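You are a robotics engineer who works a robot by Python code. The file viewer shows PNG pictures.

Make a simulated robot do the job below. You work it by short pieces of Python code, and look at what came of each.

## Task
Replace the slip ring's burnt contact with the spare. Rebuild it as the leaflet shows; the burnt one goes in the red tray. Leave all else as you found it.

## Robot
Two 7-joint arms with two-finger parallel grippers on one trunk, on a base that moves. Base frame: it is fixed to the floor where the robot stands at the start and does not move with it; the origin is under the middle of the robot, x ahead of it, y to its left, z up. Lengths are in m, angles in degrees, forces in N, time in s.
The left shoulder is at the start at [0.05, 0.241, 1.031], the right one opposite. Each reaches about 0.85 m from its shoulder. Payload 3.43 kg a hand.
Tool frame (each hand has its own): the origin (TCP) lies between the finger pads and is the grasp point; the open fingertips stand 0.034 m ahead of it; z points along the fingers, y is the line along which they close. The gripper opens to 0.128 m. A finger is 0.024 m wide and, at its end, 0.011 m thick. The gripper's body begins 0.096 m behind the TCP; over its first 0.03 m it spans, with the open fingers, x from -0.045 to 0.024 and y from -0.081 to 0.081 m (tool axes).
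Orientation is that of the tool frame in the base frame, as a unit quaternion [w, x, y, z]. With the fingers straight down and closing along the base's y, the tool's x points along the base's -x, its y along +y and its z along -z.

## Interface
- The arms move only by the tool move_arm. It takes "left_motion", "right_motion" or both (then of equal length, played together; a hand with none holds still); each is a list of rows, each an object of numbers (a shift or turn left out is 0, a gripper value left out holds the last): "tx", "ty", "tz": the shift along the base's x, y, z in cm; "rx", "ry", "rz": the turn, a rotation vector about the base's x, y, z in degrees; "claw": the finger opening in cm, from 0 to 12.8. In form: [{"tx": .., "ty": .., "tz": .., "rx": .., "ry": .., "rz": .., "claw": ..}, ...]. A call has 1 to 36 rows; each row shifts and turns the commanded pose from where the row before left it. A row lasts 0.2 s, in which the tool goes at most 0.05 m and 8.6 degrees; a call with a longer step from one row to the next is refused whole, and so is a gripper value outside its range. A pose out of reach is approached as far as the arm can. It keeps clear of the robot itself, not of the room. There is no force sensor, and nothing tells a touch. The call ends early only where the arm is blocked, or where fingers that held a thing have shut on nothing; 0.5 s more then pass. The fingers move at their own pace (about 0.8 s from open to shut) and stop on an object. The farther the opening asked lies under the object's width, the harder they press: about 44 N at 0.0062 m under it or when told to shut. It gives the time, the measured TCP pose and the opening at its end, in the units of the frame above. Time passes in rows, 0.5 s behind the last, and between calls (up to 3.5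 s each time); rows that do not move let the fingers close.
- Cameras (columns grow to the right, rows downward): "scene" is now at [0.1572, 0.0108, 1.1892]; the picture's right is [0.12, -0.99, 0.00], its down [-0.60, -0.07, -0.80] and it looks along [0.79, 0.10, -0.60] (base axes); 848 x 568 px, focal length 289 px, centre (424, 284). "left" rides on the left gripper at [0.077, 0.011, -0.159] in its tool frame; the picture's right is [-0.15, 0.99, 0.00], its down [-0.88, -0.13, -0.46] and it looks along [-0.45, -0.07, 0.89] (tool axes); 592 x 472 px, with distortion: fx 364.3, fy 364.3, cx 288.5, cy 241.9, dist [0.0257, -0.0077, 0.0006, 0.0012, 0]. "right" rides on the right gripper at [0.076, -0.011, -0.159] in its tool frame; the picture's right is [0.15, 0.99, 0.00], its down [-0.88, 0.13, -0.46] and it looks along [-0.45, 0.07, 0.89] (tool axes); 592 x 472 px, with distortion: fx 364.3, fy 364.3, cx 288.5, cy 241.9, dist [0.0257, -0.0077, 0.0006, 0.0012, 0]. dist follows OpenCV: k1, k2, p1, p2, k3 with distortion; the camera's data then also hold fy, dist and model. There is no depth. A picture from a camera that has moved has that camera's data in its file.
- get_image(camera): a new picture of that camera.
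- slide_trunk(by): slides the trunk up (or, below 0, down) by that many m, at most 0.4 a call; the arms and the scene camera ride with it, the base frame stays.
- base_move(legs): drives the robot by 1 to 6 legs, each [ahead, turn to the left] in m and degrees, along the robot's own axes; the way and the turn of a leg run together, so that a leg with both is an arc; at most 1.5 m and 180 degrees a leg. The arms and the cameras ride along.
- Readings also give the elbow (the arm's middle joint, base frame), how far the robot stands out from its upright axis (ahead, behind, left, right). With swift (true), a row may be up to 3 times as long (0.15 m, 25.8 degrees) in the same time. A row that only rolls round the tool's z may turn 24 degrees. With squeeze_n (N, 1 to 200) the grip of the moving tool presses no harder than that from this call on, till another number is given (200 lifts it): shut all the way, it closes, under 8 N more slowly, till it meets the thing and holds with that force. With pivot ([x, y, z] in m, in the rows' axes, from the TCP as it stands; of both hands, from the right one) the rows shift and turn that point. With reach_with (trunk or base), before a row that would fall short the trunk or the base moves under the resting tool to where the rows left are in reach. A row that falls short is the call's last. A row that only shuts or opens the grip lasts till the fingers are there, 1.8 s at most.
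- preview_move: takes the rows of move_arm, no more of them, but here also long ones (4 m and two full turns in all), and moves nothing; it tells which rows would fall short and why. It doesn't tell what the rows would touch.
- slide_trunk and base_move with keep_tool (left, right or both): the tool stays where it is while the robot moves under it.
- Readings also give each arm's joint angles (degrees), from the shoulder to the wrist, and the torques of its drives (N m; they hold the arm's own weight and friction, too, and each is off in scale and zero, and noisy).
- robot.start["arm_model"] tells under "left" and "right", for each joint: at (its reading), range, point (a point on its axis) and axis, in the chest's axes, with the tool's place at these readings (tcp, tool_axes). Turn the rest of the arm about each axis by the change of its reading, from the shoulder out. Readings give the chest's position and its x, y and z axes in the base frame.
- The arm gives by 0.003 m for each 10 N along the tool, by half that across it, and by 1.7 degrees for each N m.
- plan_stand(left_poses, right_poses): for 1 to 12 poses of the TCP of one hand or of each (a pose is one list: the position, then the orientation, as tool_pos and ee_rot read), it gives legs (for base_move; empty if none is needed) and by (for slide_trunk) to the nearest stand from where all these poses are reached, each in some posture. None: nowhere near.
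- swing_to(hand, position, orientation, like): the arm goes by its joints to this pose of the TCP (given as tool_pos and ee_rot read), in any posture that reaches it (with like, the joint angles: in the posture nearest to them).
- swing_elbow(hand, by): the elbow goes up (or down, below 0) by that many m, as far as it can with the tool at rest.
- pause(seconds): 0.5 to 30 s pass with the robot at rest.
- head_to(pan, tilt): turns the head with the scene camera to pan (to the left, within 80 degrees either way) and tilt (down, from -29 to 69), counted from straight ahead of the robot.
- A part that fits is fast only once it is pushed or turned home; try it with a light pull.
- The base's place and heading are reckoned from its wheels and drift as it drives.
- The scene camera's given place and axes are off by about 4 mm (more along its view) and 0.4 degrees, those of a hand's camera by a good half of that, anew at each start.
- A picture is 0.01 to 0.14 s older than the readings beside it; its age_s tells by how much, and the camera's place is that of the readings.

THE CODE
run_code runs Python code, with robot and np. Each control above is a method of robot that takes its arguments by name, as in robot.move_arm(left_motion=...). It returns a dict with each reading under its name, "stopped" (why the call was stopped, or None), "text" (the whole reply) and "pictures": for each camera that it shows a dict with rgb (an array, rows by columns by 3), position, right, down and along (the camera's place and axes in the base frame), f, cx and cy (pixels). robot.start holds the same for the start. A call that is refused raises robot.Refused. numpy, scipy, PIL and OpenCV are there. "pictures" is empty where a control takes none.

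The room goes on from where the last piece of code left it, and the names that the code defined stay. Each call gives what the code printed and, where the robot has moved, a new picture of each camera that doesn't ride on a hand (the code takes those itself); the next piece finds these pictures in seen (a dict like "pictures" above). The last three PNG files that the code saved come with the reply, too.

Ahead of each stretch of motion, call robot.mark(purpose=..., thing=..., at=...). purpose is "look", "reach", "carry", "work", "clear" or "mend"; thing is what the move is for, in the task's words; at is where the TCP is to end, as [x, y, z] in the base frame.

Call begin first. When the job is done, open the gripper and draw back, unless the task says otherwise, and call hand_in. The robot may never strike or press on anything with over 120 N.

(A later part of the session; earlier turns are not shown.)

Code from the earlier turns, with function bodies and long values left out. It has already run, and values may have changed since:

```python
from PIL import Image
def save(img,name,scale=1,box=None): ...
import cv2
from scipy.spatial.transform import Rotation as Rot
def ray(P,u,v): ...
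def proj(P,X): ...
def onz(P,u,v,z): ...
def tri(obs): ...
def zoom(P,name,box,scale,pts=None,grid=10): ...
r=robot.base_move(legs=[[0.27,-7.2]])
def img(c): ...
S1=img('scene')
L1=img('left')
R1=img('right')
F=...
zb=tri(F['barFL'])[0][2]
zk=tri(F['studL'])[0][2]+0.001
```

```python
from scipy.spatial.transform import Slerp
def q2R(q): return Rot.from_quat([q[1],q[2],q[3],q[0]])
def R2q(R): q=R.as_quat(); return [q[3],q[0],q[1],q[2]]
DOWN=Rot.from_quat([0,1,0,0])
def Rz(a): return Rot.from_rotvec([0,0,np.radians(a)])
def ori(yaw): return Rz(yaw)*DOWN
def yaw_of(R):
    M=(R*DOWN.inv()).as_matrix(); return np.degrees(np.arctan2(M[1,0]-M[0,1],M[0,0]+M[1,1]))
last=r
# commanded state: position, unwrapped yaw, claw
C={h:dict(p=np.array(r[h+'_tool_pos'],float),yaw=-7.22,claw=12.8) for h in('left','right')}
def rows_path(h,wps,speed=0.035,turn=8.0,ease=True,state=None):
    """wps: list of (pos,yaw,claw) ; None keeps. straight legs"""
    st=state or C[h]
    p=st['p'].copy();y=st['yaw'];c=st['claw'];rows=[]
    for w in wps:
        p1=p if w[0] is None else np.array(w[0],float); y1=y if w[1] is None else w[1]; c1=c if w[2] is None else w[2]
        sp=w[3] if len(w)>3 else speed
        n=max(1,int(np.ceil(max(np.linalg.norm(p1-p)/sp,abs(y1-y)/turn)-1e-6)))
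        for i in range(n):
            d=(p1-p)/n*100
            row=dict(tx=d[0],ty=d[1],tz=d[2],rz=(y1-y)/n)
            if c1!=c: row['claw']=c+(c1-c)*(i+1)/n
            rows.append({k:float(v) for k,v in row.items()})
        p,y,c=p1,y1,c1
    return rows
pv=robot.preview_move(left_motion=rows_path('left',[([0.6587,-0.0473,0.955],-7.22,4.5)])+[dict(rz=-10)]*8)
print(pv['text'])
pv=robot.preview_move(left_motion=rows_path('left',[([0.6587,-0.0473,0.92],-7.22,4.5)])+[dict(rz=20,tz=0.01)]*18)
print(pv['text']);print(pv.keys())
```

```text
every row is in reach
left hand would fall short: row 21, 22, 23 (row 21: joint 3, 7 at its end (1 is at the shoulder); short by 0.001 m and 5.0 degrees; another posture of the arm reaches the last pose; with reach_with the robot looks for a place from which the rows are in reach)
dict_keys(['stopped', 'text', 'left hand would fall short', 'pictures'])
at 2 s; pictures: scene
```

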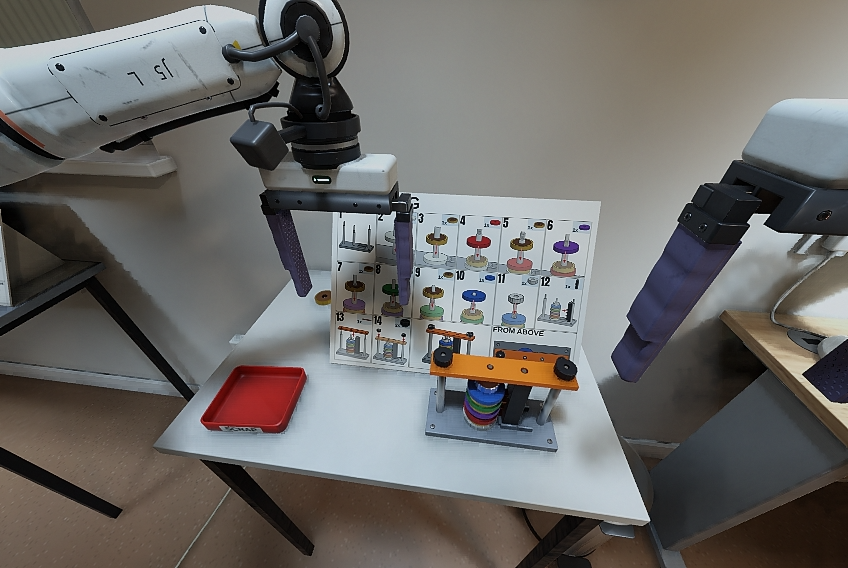

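```python
AM=robot.start['arm_model']
def fk(h,q,full=False):
    m=AM[h];R=np.eye(3);t=np.zeros(3);pts=[];ax=[]
    for i in range(7):
        a=np.array(m['axis'][i]);a=a/np.linalg.norm(a);p=np.array(m['point'][i])
        pts.append(R@p+t);ax.append(R@a)
        Ri=Rot.from_rotvec(a*np.radians(q[i]-m['at'][i])).as_matrix()
        t=t+R@(p-Ri@p);R=R@Ri
    tcp=R@np.array(m['tcp'])+t;Rt=R@np.array(m['tool_axes']).T
    Rc=np.array(last['chest axes']).T;pc=np.array(last['chest position'])
    out=(Rc@tcp+pc,Rc@Rt)
    return out+(np.array(pts)@Rc.T+pc,np.array(ax)@Rc.T) if full else out
def ik_path(h,targets,q0=None):
    q=np.array(last[h+'_joint angles'] if q0 is None else q0,float)
    p,R=fk(h,q);y=C[h]['yaw'] if q0 is None else yaw_of(Rot.from_matrix(R));res=[]
    for p1,y1 in targets:
        p1=np.array(p1,float)
        for s in np.linspace(0,1,30)[1:]:
            pt=p+(p1-p)*s;Rt=ori(y+(y1-y)*s).as_matrix()
            q[6]+=(y1-y)/29*(1 if h=='left' else -1)
            for it in range(4):
                pp,RR,pts,ax=fk(h,q,True)
                J=np.vstack([np.cross(ax,pp-pts).T,ax.T*0.3]);e=np.r_[pt-pp,0.3*Rot.from_matrix(Rt@RR.T).as_rotvec()]
                q+=np.degrees(J.T@np.linalg.solve(J@J.T+1e-5*np.eye(6),e))
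        p,y=p1,y1;res.append((q.round(0),round(np.linalg.norm(e),4),pts[3].round(3)))
    return res
for x in ik_path('left',[([0.6587,-0.0473,0.92],-7.2),([0.65,-0.108,0.95],-7.2),([0.65,-0.108,0.83],-7.2),([0.69,0.245,0.8],-7.2),([0.934,0.203,0.8],-7.2)]):print(x)
for x in ik_path('right',[([0.6366,-0.193,0.92],-7.2),([0.65,-0.108,0.95],-7.2),([0.65,-0.108,0.83],-7.2),([0.58,-0.108,0.8],-7.2),([0.65,0.05,0.8],-7.2)]):print(x)
```

```text
(array([109.,  16., -89.,  98., -71.,  93., -98.]), np.float64(0.0), array([0.636, 0.252, 1.132]))
(array([112.,   5., -88.,  86., -68.,  96., -98.]), np.float64(0.0), array([0.63 , 0.19 , 1.149]))
(array([102.,   6., -97.,  93., -78.,  84., -94.]), np.float64(0.0), array([0.647, 0.191, 1.093]))
(array([ 103.,   69., -104.,  118.,  -87.,   86., -131.]), np.float64(0.0), array([0.507, 0.483, 1.056]))
(array([  94.,   24., -101.,   38.,  -80.,   87., -167.]), np.float64(0.0), array([0.646, 0.289, 1.048]))
(array([ 102.,   37.,  -80.,  110.,  -75.,  102., -104.]), np.float64(0.0), array([ 0.515, -0.459,  1.086]))
(array([105.,  20., -79.,  99., -73., 103., -98.]), np.float64(0.0), array([ 0.556, -0.384,  1.113]))
(array([ 94.,  22., -88., 106., -85.,  92., -96.]), np.float64(0.0), array([ 0.562, -0.395,  1.053]))
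(array([ 92.,  25., -91., 121., -89.,  89., -84.]), np.float64(0.0), array([ 0.556, -0.408,  1.039]))
(array([ 91.,  -6., -90.,  84., -89.,  90., -90.]), np.float64(0.0), array([ 0.593, -0.245,  1.038]))
at 2 s; pictures: none, as the robot has not moved
```

```python
LOG=[]
def snap(h,name=None):
    g=robot.get_image(camera=h);P=dict(g['pictures'][h]);P['cam']=h;P['name']=name
    if h!='scene':
        P['cmd']=(C[h]['p'].copy(),C[h]['yaw']);P['tool']=(np.array(last[h+'_tool_pos']),np.array(last[h+'_ee_rot']))
    LOG.append(P);return P
for n,P_,c in(('S1',S1,'scene'),('L1',L1,'left'),('R1',R1,'right')):
    P_['cam']=c;P_['name']=n;LOG.append(P_)
    if c!='scene':P_['cmd']=(C[c]['p'].copy(),C[c]['yaw']);P_['tool']=(np.array(last[c+'_tool_pos']),np.array(last[c+'_ee_rot']))
def report(h):
    p=np.array(last[h+'_tool_pos']);R=q2R(last[h+'_ee_rot'])
    e=np.degrees((R*ori(C[h]['yaw']).inv()).as_rotvec())
    print(h,'t',last['time_s'],'stopped',last['stopped'],'| cmd',C[h]['p'].round(4),round(C[h]['yaw'],1),'| err mm',((p-C[h]['p'])*1000).round(1),'deg',e.round(2),'| w',last[h+'_gripper_width'],'\n   q',last[h+'_joint angles'],'tau',last[h+'_joint torques'])
def apply(h,rows):
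    for w in rows:
        C[h]['p']=C[h]['p']+np.array([w.get('tx',0),w.get('ty',0),w.get('tz',0)])/100;C[h]['yaw']+=w.get('rz',0)
        if 'claw' in w:C[h]['claw']=w['claw']
def run(h,rows,**kw):
    global last
    last=robot.move_arm(**{h+'_motion':rows},**kw)
    apply(h,rows);report(h)
    if last['stopped'] or 'short' in last['text']: print(last['text'])
    return last
def go(h,*wps,speed=0.035,turn=8.0,**kw):
    return run(h,rows_path(h,wps,speed,turn),**kw)
robot.mark(purpose='reach',thing='left thumb nut',at=[0.6587,-0.0473,0.921])
go('left',([0.6587,-0.0473,0.955],-70,4.5))
print(last['pictures'].keys())
L2=snap('left','L2');save(L2['rgb'],'l.png',2)
```

```text
left t 4.3 stopped None | cmd [ 0.6587 -0.0473  0.955 ] -70.0 | err mm [-0.7 -0.5 -1.3] deg [ 0.2   0.28 -0.05] | w 0.0447 
   q [107.5, 15.3, -81.4, 94.8, -71.4, 101.4, -160.1] tau [11.12, 1.05, 4.61, -2.31, 0.01, 0.11, 0.1]
dict_keys([])
at 4 s; pictures: scene, l.png
```

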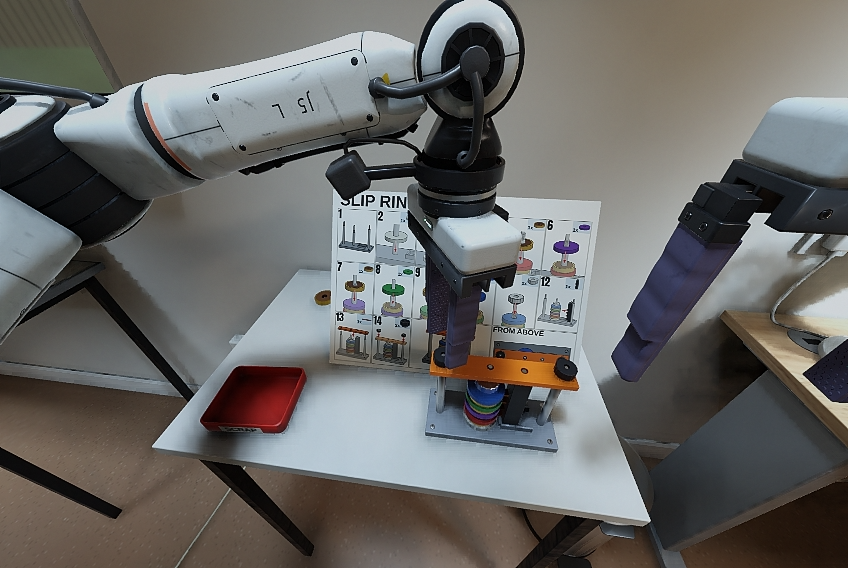

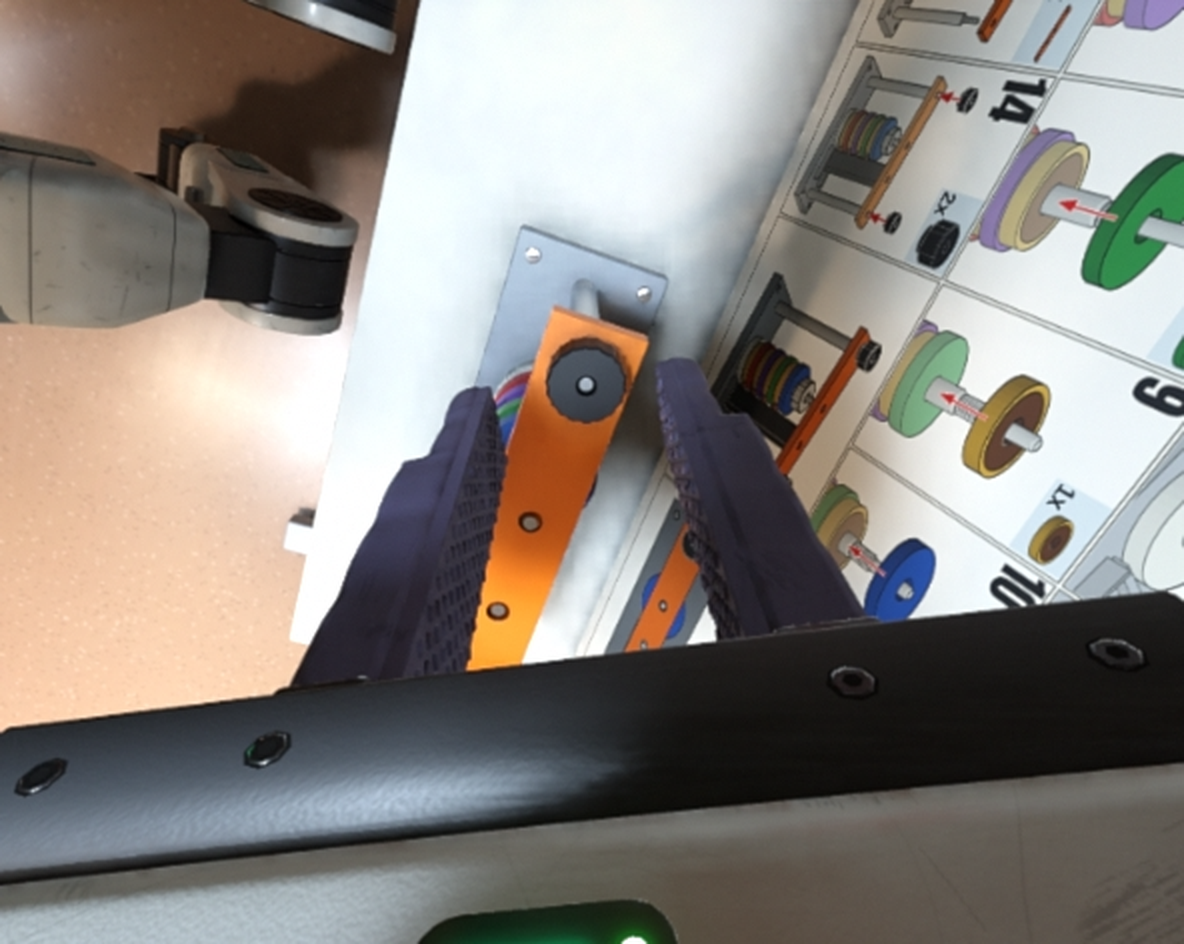

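```python
zoom(L2,'a.png',(220,100,360,230),8)
zoom(L2,'b.png',(220,230,320,330),8)
S2=snap('scene','S2')
print(S2['position'],S1['position'],S2['along'],S1['along'])
zoom(S2,'c.png',(410,310,500,385),10)
def tool_from_cam(P):
    sgn=1 if P['cam']=='left' else -1
    Rc=np.array([P['right'],P['down'],P['along']]).T
    Rt=q2R(P['tool'][1]).as_matrix()
    return Rt.T@(P['position']-P['tool'][0]),Rt.T@Rc
for P_ in (L1,L2,R1):print(*tool_from_cam(P_))
```

```text
[ 0.4223 -0.0235  1.1888] [ 0.4219 -0.0235  1.1892] [ 0.7973 -0.0025 -0.6036] [ 0.7971 -0.0024 -0.6038]
[ 0.0771  0.0113 -0.1587] [[-0.1463 -0.8802 -0.4514]
 [ 0.9892 -0.1294 -0.0684]
 [ 0.0017 -0.4566  0.8896]]
[ 0.0776  0.0114 -0.1594] [[-0.1459 -0.8794 -0.4531]
 [ 0.9893 -0.1299 -0.0664]
 [-0.0004 -0.4579  0.889 ]]
[ 0.0764 -0.011  -0.1594] [[ 0.146  -0.8799 -0.4522]
 [ 0.9893  0.1291  0.0681]
 [-0.0015 -0.4573  0.8893]]
at 4 s; pictures: a.png, b.png, c.png
```

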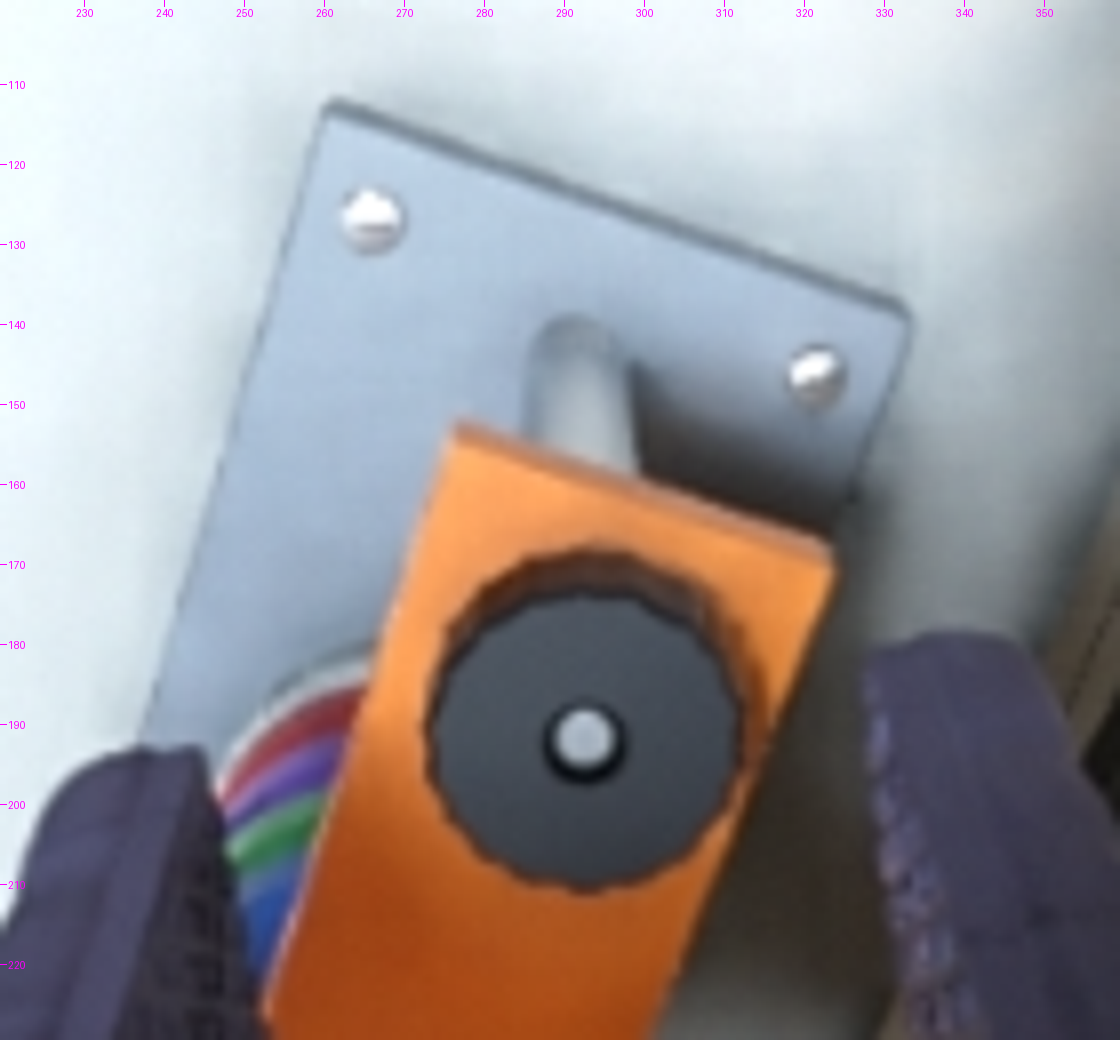

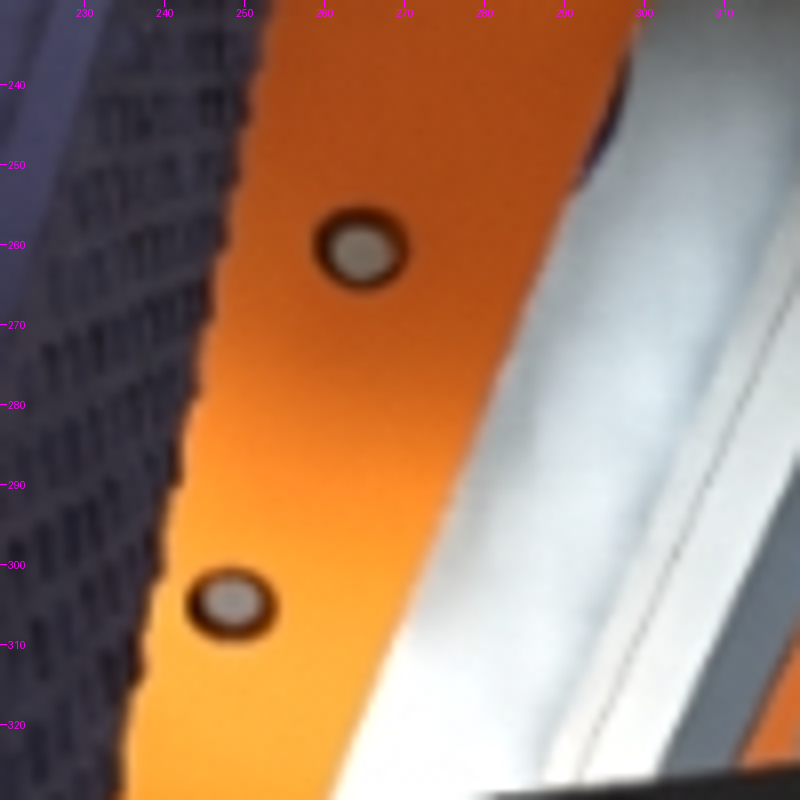

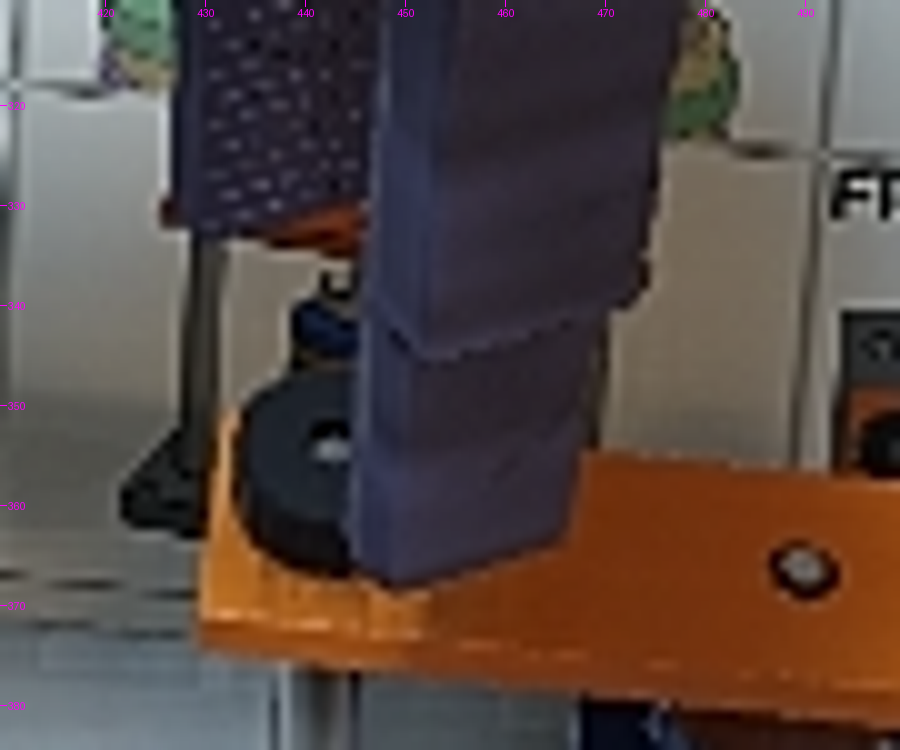

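```python
from scipy.optimize import least_squares
from scipy.sparse import lil_matrix
F['scrFL'].append((L2,266.1,127.0));F['scrBL'].append((L2,321.6,146.6));F['studL'].append((L2,292.5,191.7))
F['pin'].append((L2,248.5,304.8));F['shaft']=[(S1,489.7,366.2),(L2,264.6,261.3)]
F['barFL'].append((L2,275.7,154.3));F['barBL'].append((L2,324,170.4))
for P_ in LOG:
    if 'raw' not in P_: P_['raw']=(P_['position'].copy(),Rot.from_matrix(np.array([P_['right'],P_['down'],P_['along']]).T).as_matrix())
# leaflet plane
LO=np.array([0.7023,-0.2725,0.76]);Le=np.array([0.122,0.9925,0]);Lv=np.array([0.1333,-0.0164,0.2673]);Lv/=np.linalg.norm(Lv)
def rect(P,O,e,v,W,H,res):
    a,b=np.meshgrid(np.arange(W)*res,np.arange(H)*res)
    X=O+a[...,None]*e+b[...,None]*v
    uv=pj(P,P['position'],np.array([P['right'],P['down'],P['along']]).T,X.reshape(-1,3)).reshape(H,W,2).astype(np.float32)
    return cv2.remap(np.ascontiguousarray(P['rgb']),uv[...,0],uv[...,1],cv2.INTER_CUBIC)
def pj(P,pos,R,X):
    c=(X-pos)@R;z=np.maximum(c[...,2],1e-3);x=np.clip(c[...,0]/z,-1.8,1.8);y=np.clip(c[...,1]/z,-1.8,1.8)
    if 'dist' in P:
        k1,k2,p1,p2,_=P['dist'];r2=x*x+y*y;k=1+k1*r2+k2*r2*r2
        x,y=x*k+2*p1*x*y+p2*(r2+2*x*x),y*k+p1*(r2+2*y*y)+2*p2*x*y
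    return np.stack([P['cx']+P['f']*x,P['cy']+P['f']*y],-1)
RES=0.0005
def leaf(P): return rect(P,LO+0.43*Le+0.3*Lv,-Le,-Lv,870,610,RES)
save(np.vstack([np.hstack([leaf(S2),leaf(L1)]),np.hstack([leaf(L2),leaf(R1)])]),'a.png')
```

```text
at 4 s; pictures: a.png
```

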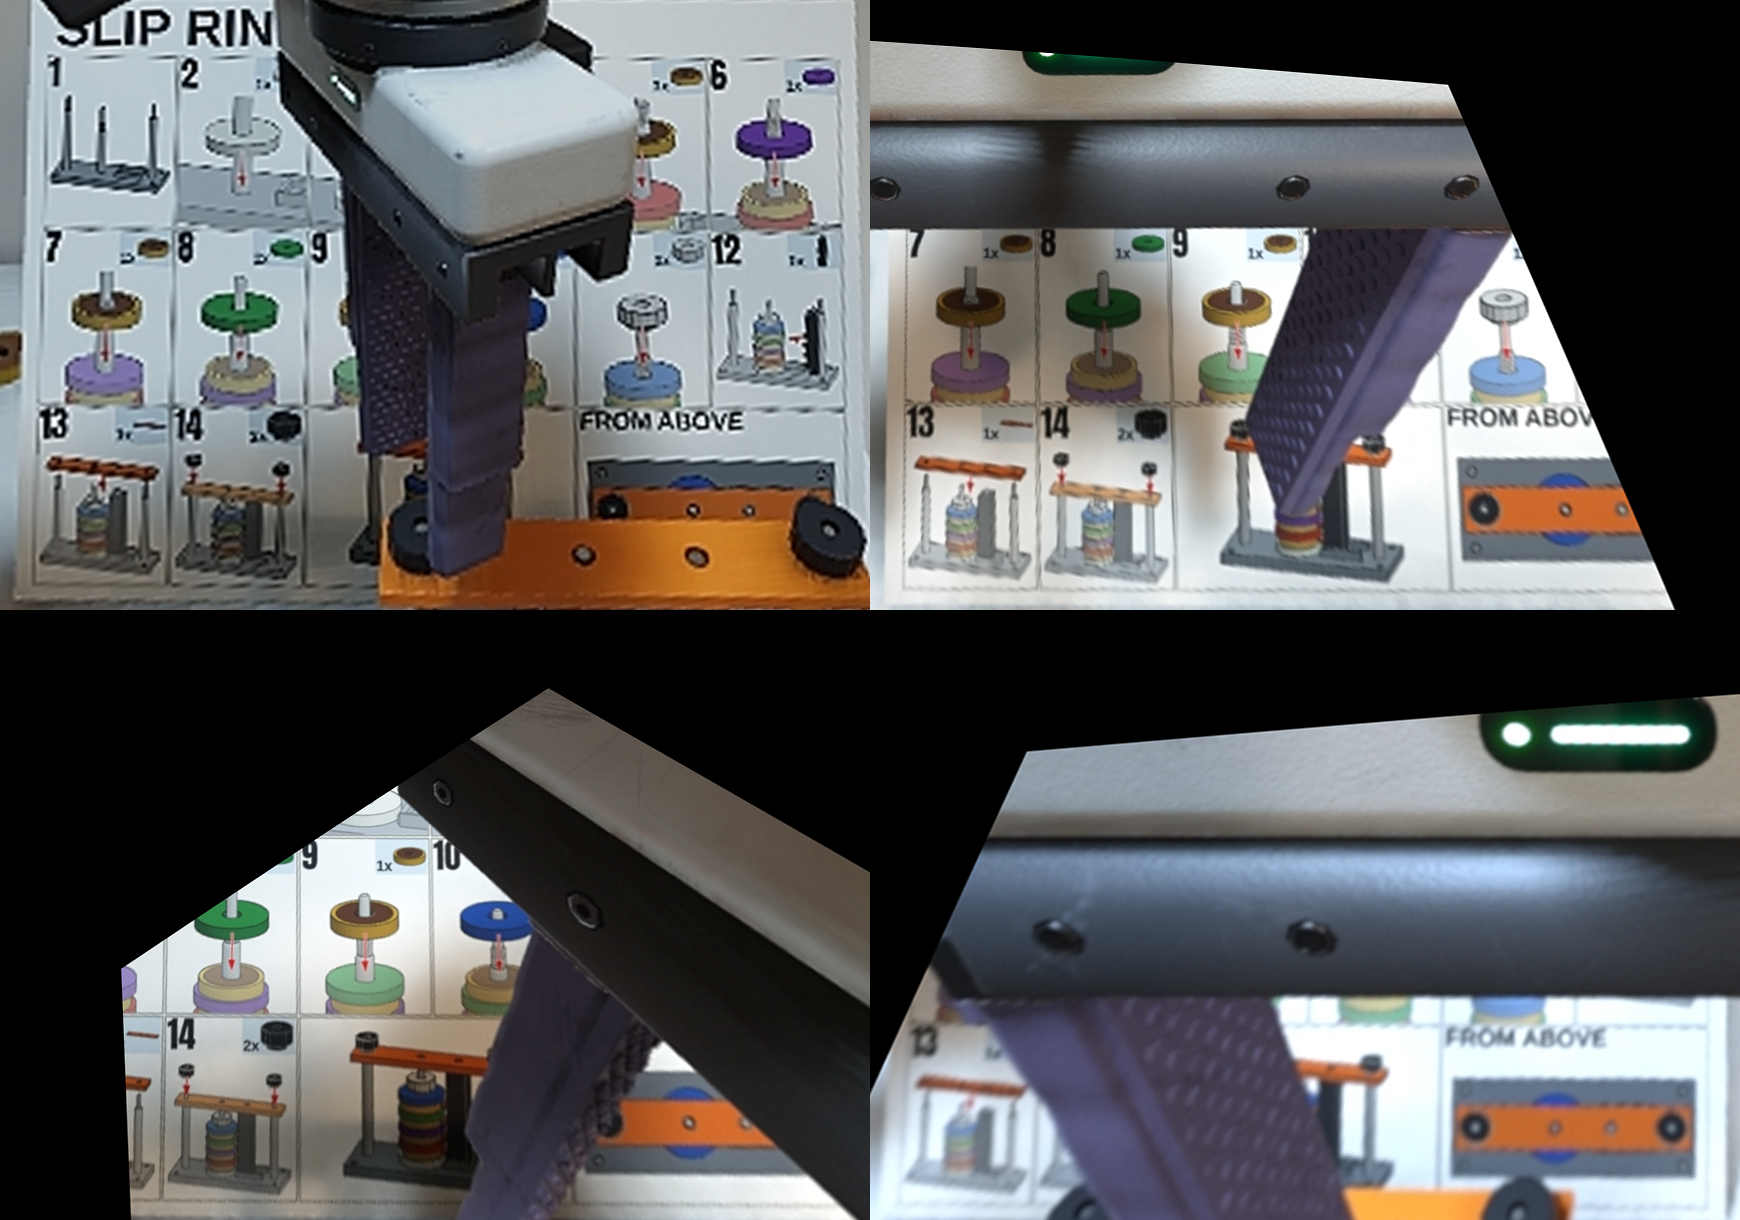

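```python
LOrg=LO+0.43*Le+0.3*Lv
def camR(P): return np.array([P['right'],P['down'],P['along']]).T
def prep(im):
    g=np.log(im.astype(np.float32).mean(2)+40)
    return cv2.GaussianBlur(g,(0,0),1.8)-cv2.GaussianBlur(g,(0,0),9)
HW=20
TPL={}
def add_tpl(P,pts):
    g=prep(leaf(P))
    for x,y in pts: TPL['lf%d'%len(TPL)]=(x,y,g[y-HW:y+HW+1,x-HW:x+HW+1].copy())
add_tpl(L1,[(50,422),(183,422),(280,425),(103,310),(233,308),(366,305),(633,303),(610,420),(660,420),(613,510),(693,510),(93,543),(228,540),(100,467),(192,470),(279,478),(375,555),(515,565),(103,372),(233,372),(630,372),(140,428),(430,540)])
add_tpl(R1,[(803,517),(738,517),(715,428),(502,456),(812,480)])
add_tpl(S2,[(775,138),(820,80),(722,75),(55,72),(190,72),(725,247),(815,255),(812,320),(768,345),(46,245),(185,245),(152,248),(287,248),(320,247),(80,180),(150,185),(242,133),(682,253)])
add_tpl(S1,[(508,135),(640,135),(375,135),(458,73),(590,73),(325,73),(553,78),(420,78),(460,247),(590,247),(508,310),(553,248),(420,248)])
def match_leaf(P,thr=0.88,sr=16):
    g=prep(leaf(P));n=0
    for k,(x,y,t) in TPL.items():
        F[k]=[o for o in F.get(k,[]) if o[0] is not P]
        x0,y0=x-HW-sr,y-HW-sr
        if x0<0 or y0<0:continue
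        w=g[y0:y+HW+sr+1,x0:x+HW+sr+1]
        if w.std()<0.01:continue
        m=cv2.matchTemplate(w,t,cv2.TM_CCOEFF_NORMED);_,mx,_,(i,j)=cv2.minMaxLoc(m)
        if mx<thr or i in(0,m.shape[1]-1) or j in(0,m.shape[0]-1):continue
        di=0.5*(m[j,i-1]-m[j,i+1])/(m[j,i-1]-2*m[j,i]+m[j,i+1]);dj=0.5*(m[j-1,i]-m[j+1,i])/(m[j-1,i]-2*m[j,i]+m[j+1,i])
        X=LOrg-(x0+HW+i+di)*RES*Le-(y0+HW+j+dj)*RES*Lv
        u,v=pj(P,P['position'],camR(P),X)
        if 14<u<P['rgb'].shape[1]-14 and 14<v<P['rgb'].shape[0]-14: F[k].append((P,u,v));n+=1
    return n
print([(P_['name'],match_leaf(P_)) for P_ in LOG])
MOUNT={c:np.zeros(6) for c in('scene','left','right')};LM={};PLANE=np.zeros(3)
Ln=np.cross(Le,Lv);Ln/=np.linalg.norm(Ln)
NOM={'left':(np.array([0.077,0.0112,-0.1592]),Rot.from_matrix([[-0.146,-0.8798,-0.4522],[0.9893,-0.1295,-0.0676],[0.001,-0.4573,0.8893]]).as_matrix()),
     'right':(np.array([0.0764,-0.0112,-0.1592]),Rot.from_matrix([[0.146,-0.8798,-0.4522],[0.9893,0.1295,0.0676],[-0.001,-0.4573,0.8893]]).as_matrix())}
def posed(P,m,d):
    p,R=P['raw']
    return p+R@m[:3]+d[:3],Rot.from_rotvec(d[3:]).as_matrix()@R@Rot.from_rotvec(m[3:]).as_matrix()
def setpose(P,p,R): P['position']=p;P['right'],P['down'],P['along']=R.T.copy()
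def cam_in_tool(h,m=None):
    m=MOUNT[h] if m is None else m;p,R=NOM[h];return p+R@m[:3],R@Rot.from_rotvec(m[3:]).as_matrix()
def toolpose(P):
    p,R=cam_in_tool(P['cam']);Rt=camR(P)@R.T;return P['position']-Rt@p,Rt
LEVEL=[['scrFL','scrFR','scrBL','scrBR'],['studL','studR'],['barFL','barFR','barBL']]
MID=[(L2,(244.5,193),(327.5,181.5),0.0447)]   # inner tip corners of the two fingers
def BA(verbose=True):
    global PLANE
    keys=[k for k in F if len(set(o[0]['name'] if o[0]['cam']!='scene' else 's' for o in F[k]))>=2]
    pics=[P for P in LOG if any(o[0] is P for k in keys for o in F[k])]
    cams=['scene','left','right'];ki={k:i for i,k in enumerate(keys)}
    ob=[(np.array([ki[k] for k in keys for o in F[k] if o[0] is P]),np.array([o[1:3] for k in keys for o in F[k] if o[0] is P])) for P in pics]
    x0=np.r_[np.concatenate([MOUNT[c] for c in cams]),PLANE,np.concatenate([P.get('d',np.zeros(6)) for P in pics]),np.concatenate([LM.get(k,None) if k in LM else tri(F[k])[0] for k in keys])]
    n0=21+6*len(pics);lf=[ki[k] for k in keys if k.startswith('lf')]
    def fun(x):
        X=x[n0:].reshape(-1,3);res=[]
        for i,P in enumerate(pics):
            ci=cams.index(P['cam']);p,R=posed(P,x[6*ci:6*ci+6],x[21+6*i:27+6*i])
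            res.append(((pj(P,p,R,X[ob[i][0]])-ob[i][1])/0.3).ravel())
        for i,P in enumerate(pics): res.append(x[21+6*i:27+6*i]/np.r_[[0.0004]*3,[0.0012]*3])
        res.append(x[:6]/np.r_[0.0025,0.0025,0.004,[0.005]*3]);res.append(x[6:18]/np.tile(np.r_[0.0015,0.0015,0.002,[0.003]*3],2))
        Y=X[lf]-LOrg;res.append((Y@Ln-x[18]-x[19]*(Y@Le)-x[20]*(Y@Lv))/0.0001)
        for g in LEVEL:
            z=X[[ki[k] for k in g if k in ki],2];res.append((z-z.mean())/0.0002)
        for P,a,b,w in MID:
            ci=cams.index(P['cam']);p,R=cam_in_tool(P['cam'],x[6*ci:6*ci+6]);Q=dict(P);setpose(Q,p,R)
            A=onz(Q,*a,0.034);B=onz(Q,*b,0.034);res.append([(A[1]+B[1])/2/0.0004])
        return np.concatenate(res)
    s=least_squares(fun,x0,loss='soft_l1',f_scale=2,x_scale=0.001,max_nfev=25)
    x=s.x;cov=np.linalg.inv(s.jac.T@s.jac);sd=np.sqrt(np.diag(cov))
    for i,c in enumerate(cams):MOUNT[c]=x[6*i:6*i+6]
    PLANE=x[18:21]
    for i,P in enumerate(pics):P['d']=x[21+6*i:27+6*i]
    for P in LOG:
        if 'raw' in P:setpose(P,*posed(P,MOUNT[P['cam']],P.get('d',np.zeros(6))))
    for k in keys:LM[k]=x[n0+3*ki[k]:n0+3*ki[k]+3]
    if verbose:
        for i,c in enumerate(cams):print(c,(MOUNT[c][:3]*1000).round(1),np.degrees(MOUNT[c][3:]).round(2),'sd',(sd[6*i:6*i+3]*1000).round(1))
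        print([(P['name'],len(ob[i][0]),round(float(np.sqrt(np.mean((pj(P,P['position'],camR(P),x[n0:].reshape(-1,3)[ob[i][0]])-ob[i][1])**2))),2)) for i,P in enumerate(pics)])
        for k in keys:
            if not k.startswith('lf'):print(k,LM[k],(sd[n0+3*ki[k]:n0+3*ki[k]+3]*1000).round(1))
BA()
for P_ in(L1,L2,R1):print(toolpose(P_)[0],P_['tool'][0],P_['cmd'])
def toolcam(P):
    Q=dict(P);setpose(Q,*cam_in_tool(P['cam']));return Q
print(onz(toolcam(L2),244.5,193,0.034),onz(toolcam(L2),327.5,181.5,0.034))
```

```text
[('S1', 39), ('L1', 24), ('R1', 10), ('L2', 11), ('S2', 30)]
scene [-1.7 -0.7  1.4] [-0.02 -0.02 -0.03] sd [1.2 1.4 1.5]
left [-0.6 -0.3  2.4] [-0.1   0.1   0.14] sd [0.5 0.9 1.5]
right [-0.4  1.3 -3. ] [-0.11 -0.01  0.04] sd [1.4 1.1 1.7]
[('S1', 25, 0.29), ('L1', 24, 0.31), ('R1', 14, 0.31), ('L2', 18, 0.14), ('S2', 13, 0.22)]
scrFL [ 0.6342 -0.0342  0.7703] [0.7 0.8 2.5]
scrFR [ 0.6126 -0.1969  0.7705] [0.9 1.5 2.5]
scrBL [ 0.6875 -0.0412  0.7705] [0.8 0.8 2.5]
scrBR [ 0.667  -0.2041  0.7705] [1.  1.5 2.5]
studL [ 0.6598 -0.0455  0.8991] [0.7 0.8 1.9]
studR [ 0.6406 -0.1929  0.8992] [0.8 1.3 1.9]
pin [ 0.6466 -0.1468  0.884 ] [0.7 1.1 2. ]
barFL [ 0.6459 -0.029   0.8836] [0.6 0.7 1.9]
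barFR [ 0.6237 -0.2064  0.8836] [0.8 1.4 2. ]
barBL [ 0.6777 -0.0329  0.8838] [0.7 0.8 2. ]
shaft [ 0.6522 -0.1058  0.8846] [0.7 1.  2. ]
[0.73   0.0729 0.973 ] [0.7308 0.073  0.9739] (array([0.7308, 0.073 , 0.9739]), -7.22)
[ 0.6585 -0.048   0.9542] [ 0.658  -0.0478  0.9537] (array([ 0.6587, -0.0473,  0.955 ]), -69.99999999999999)
[ 0.5555 -0.2461  1.034 ] [ 0.5552 -0.2464  1.0334] (array([ 0.5552, -0.2464,  1.0334]), -7.22)
[ 0.0123 -0.0232  0.034 ] [0.0121 0.0227 0.034 ]
at 4 s; pictures: none, as the robot has not moved
```

```python
C['left']['p']+=np.array([-0.0005,-0.0004,-0.0008])
robot.mark(purpose='reach',thing='left thumb nut',at=[0.6598,-0.0455,0.9215])
go('left',([0.6598,-0.0455,0.9215],-76,3.6,0.017),(None,None,None),(None,None,0.0),squeeze_n=35)
L3=snap('left','L3');zoom(L3,'a.png',(210,140,370,280),7)
S3=snap('scene','S3');zoom(S3,'b.png',(410,330,500,405),10)
```

```text
left t 6.1 stopped None | cmd [ 0.6598 -0.0455  0.9215] -76.0 | err mm [ 0.4 -0.2 -0.6] deg [ 0.09 -0.07 -0.19] | w 0.0233 
   q [103.9, 16.5, -82.8, 98.1, -75.1, 98.9, -165.3] tau [11.73, 0.07, 4.59, -2.2, -0.12, 0.21, 0.08]
at 6 s; pictures: scene, a.png, b.png
```

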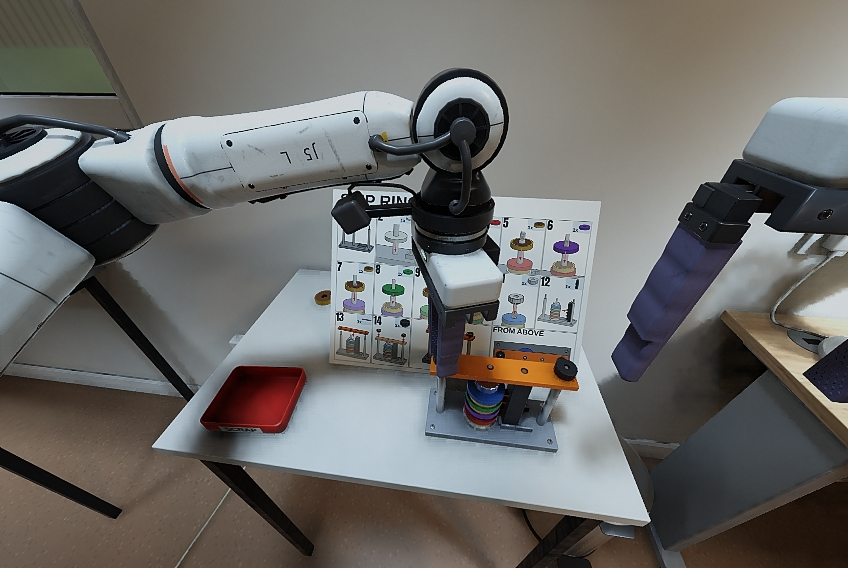

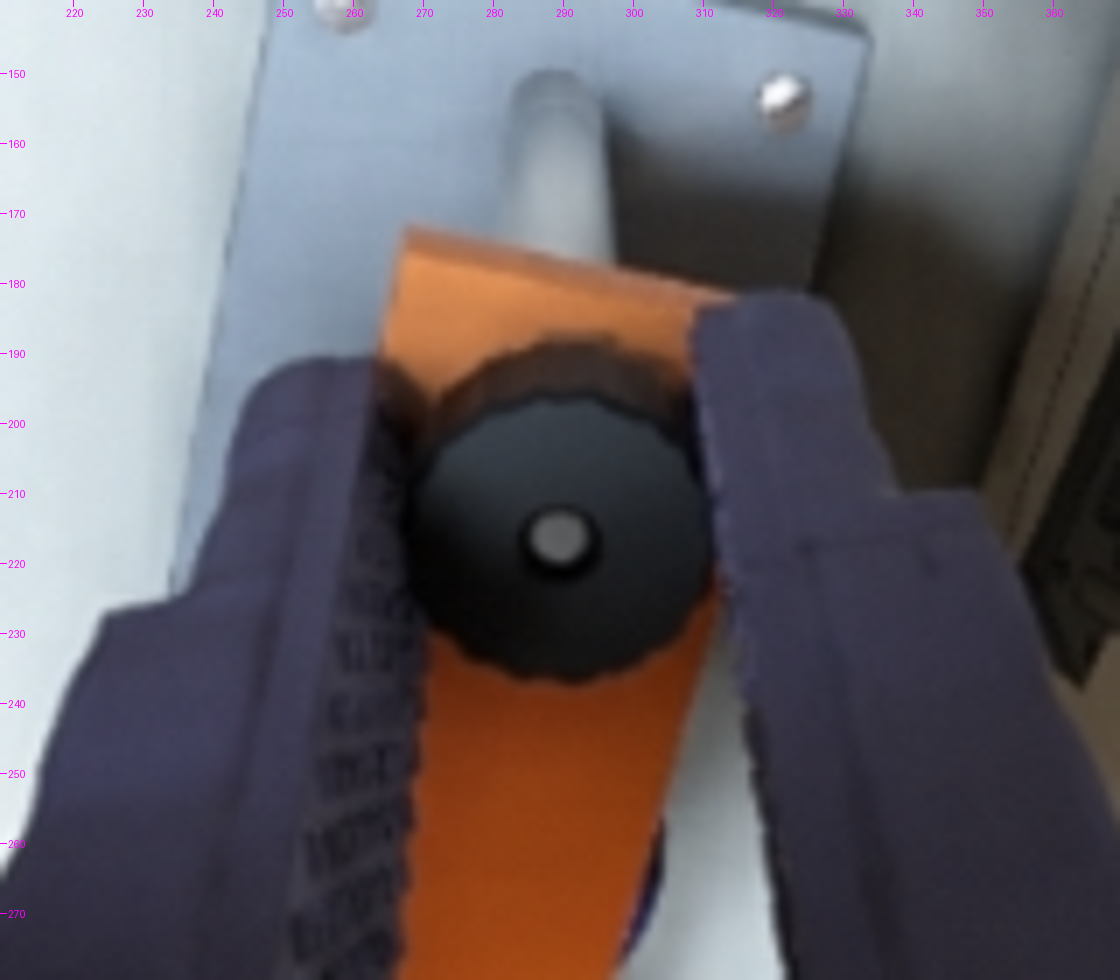

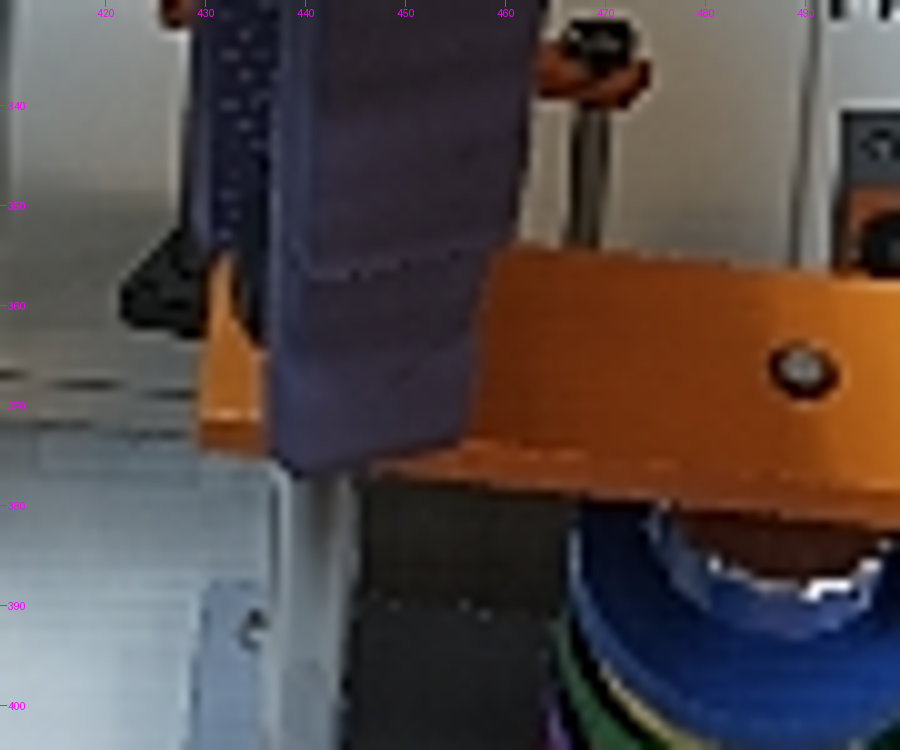

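```python
def screw_rows(deg,pitch,ramp=True,step=23.5):
    n=int(np.ceil(abs(deg)/step));w=np.ones(n)
    if ramp:
        n=max(2,int(np.ceil(abs(deg)/step+1)));w=np.ones(n);w[0]=w[-1]=0.5
    a=deg*w/w.sum()
    return [dict(rz=float(x),tz=float(x/360*pitch*100)) for x in a]
def screw(h,deg,pitch,**kw):
    rows=screw_rows(deg,pitch)
    try: return run(h,rows,**kw)
    except robot.Refused as e:
        print('refused',e); return run(h,rows,swift=True,**kw)
robot.mark(purpose='work',thing='left thumb nut',at=[0.6598,-0.0455,0.9222])
screw('left',120,0.002)
L4=snap('left','L4');zoom(L4,'a.png',(210,120,370,280),7);save(L4['rgb'],'l.png',2)
```

```text
left t 8.7 stopped None | cmd [ 0.6598 -0.0455  0.9222] 44.0 | err mm [-0.4 -0.7 -1.6] deg [0.06 0.15 0.05] | w 0.0233 
   q [113.6, 16.6, -93.9, 98.1, -67.2, 89.9, -48.0] tau [12.88, 1.49, 6.19, -2.74, 0.51, 0.18, 0.04]
at 9 s; pictures: scene, a.png, l.png
```

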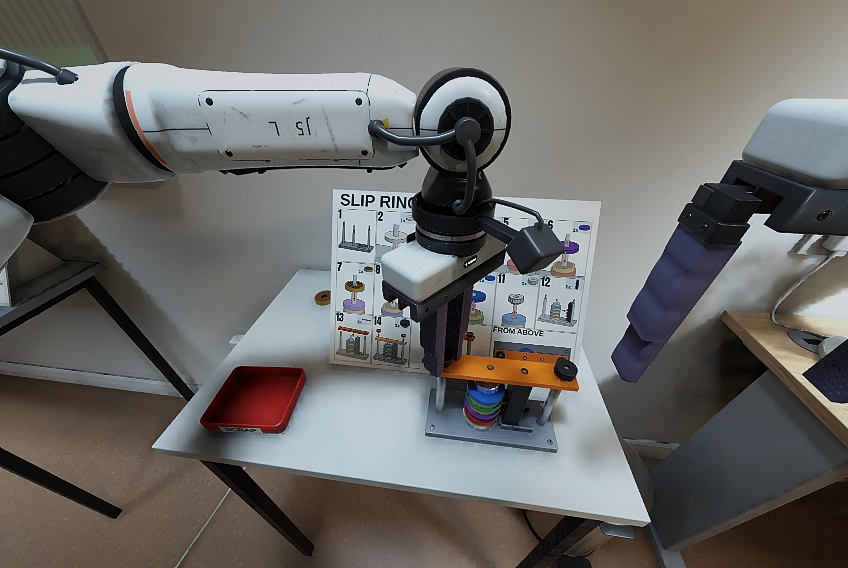

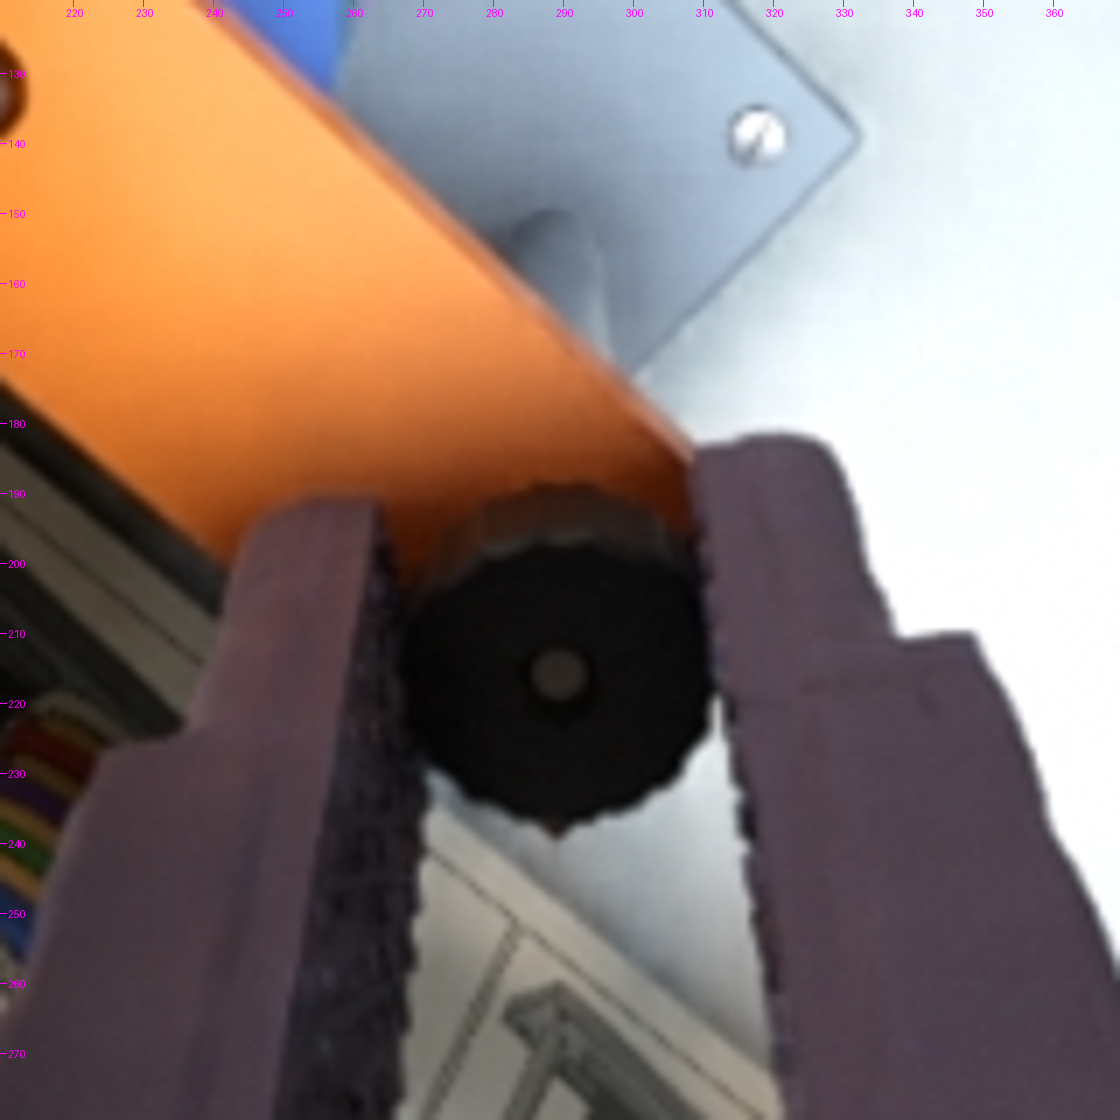

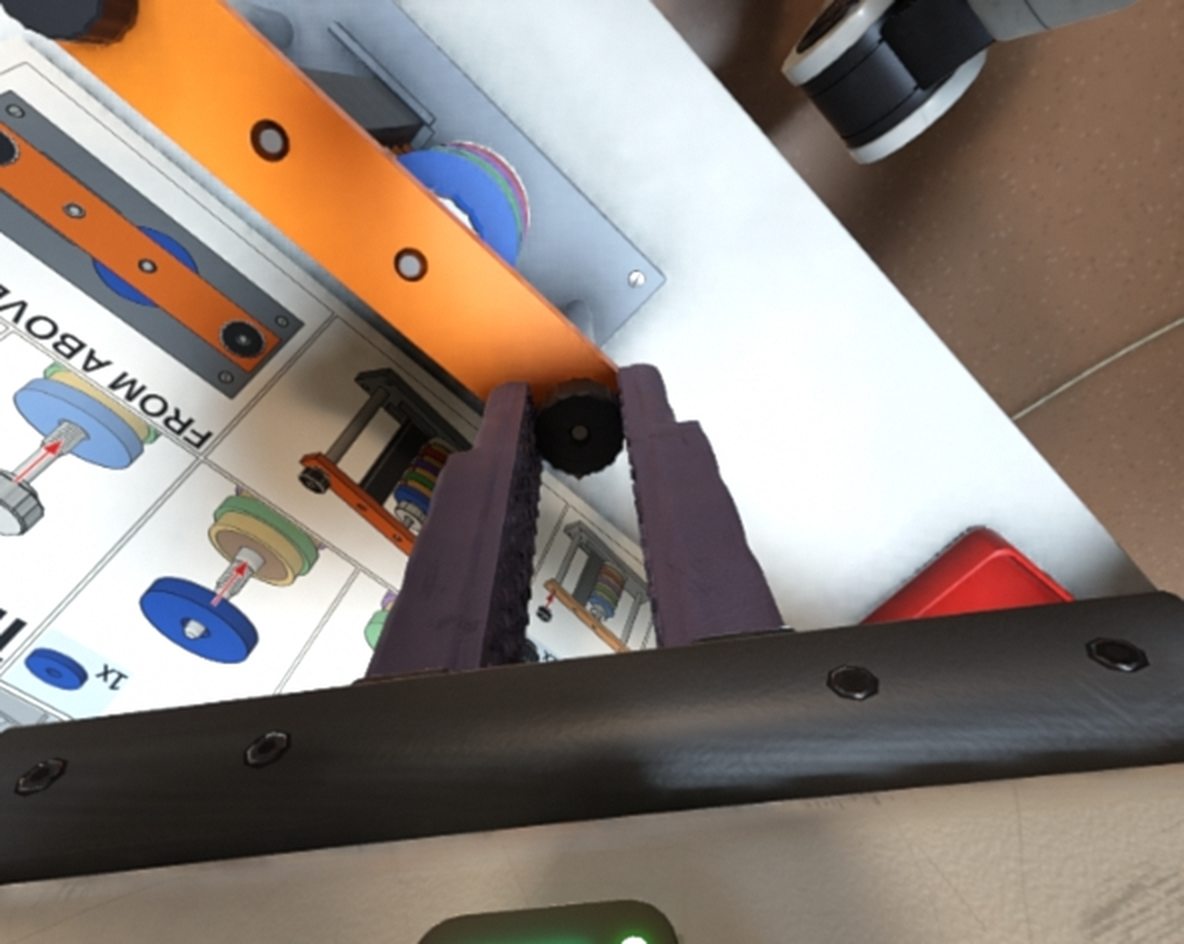

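```python
screw('left',210,0.00125)
L5=snap('left','L5');save(L5['rgb'],'l.png',2)
def gam(P,g=0.55):
    Q=dict(P);Q['rgb']=(255*(P['rgb']/255.)**g).astype(np.uint8);return Q
def strip(Ps,box,scale,name,g=0.55):
    ims=[]
    for P in Ps: zoom(gam(P,g),'/tmp/t.png',box,scale);ims.append(np.array(Image.open('/tmp/t.png')))
    save(np.hstack(ims),name)
strip([L3,L4,L5],(260,180,320,245),9,'a.png')
```

```text
left t 11.2 stopped None | cmd [ 0.6598 -0.0455  0.9229] 254.0 | err mm [-0.5 -0.2 -0.3] deg [-0.02 -0.16 -0.26] | w 0.0234 
   q [141.2, 6.7, -126.2, 98.3, -37.9, 66.1, 143.4] tau [11.05, 2.69, 3.12, -6.1, 0.5, 0.4, 0.09]
at 11 s; pictures: scene, l.png, t.png, a.png
```

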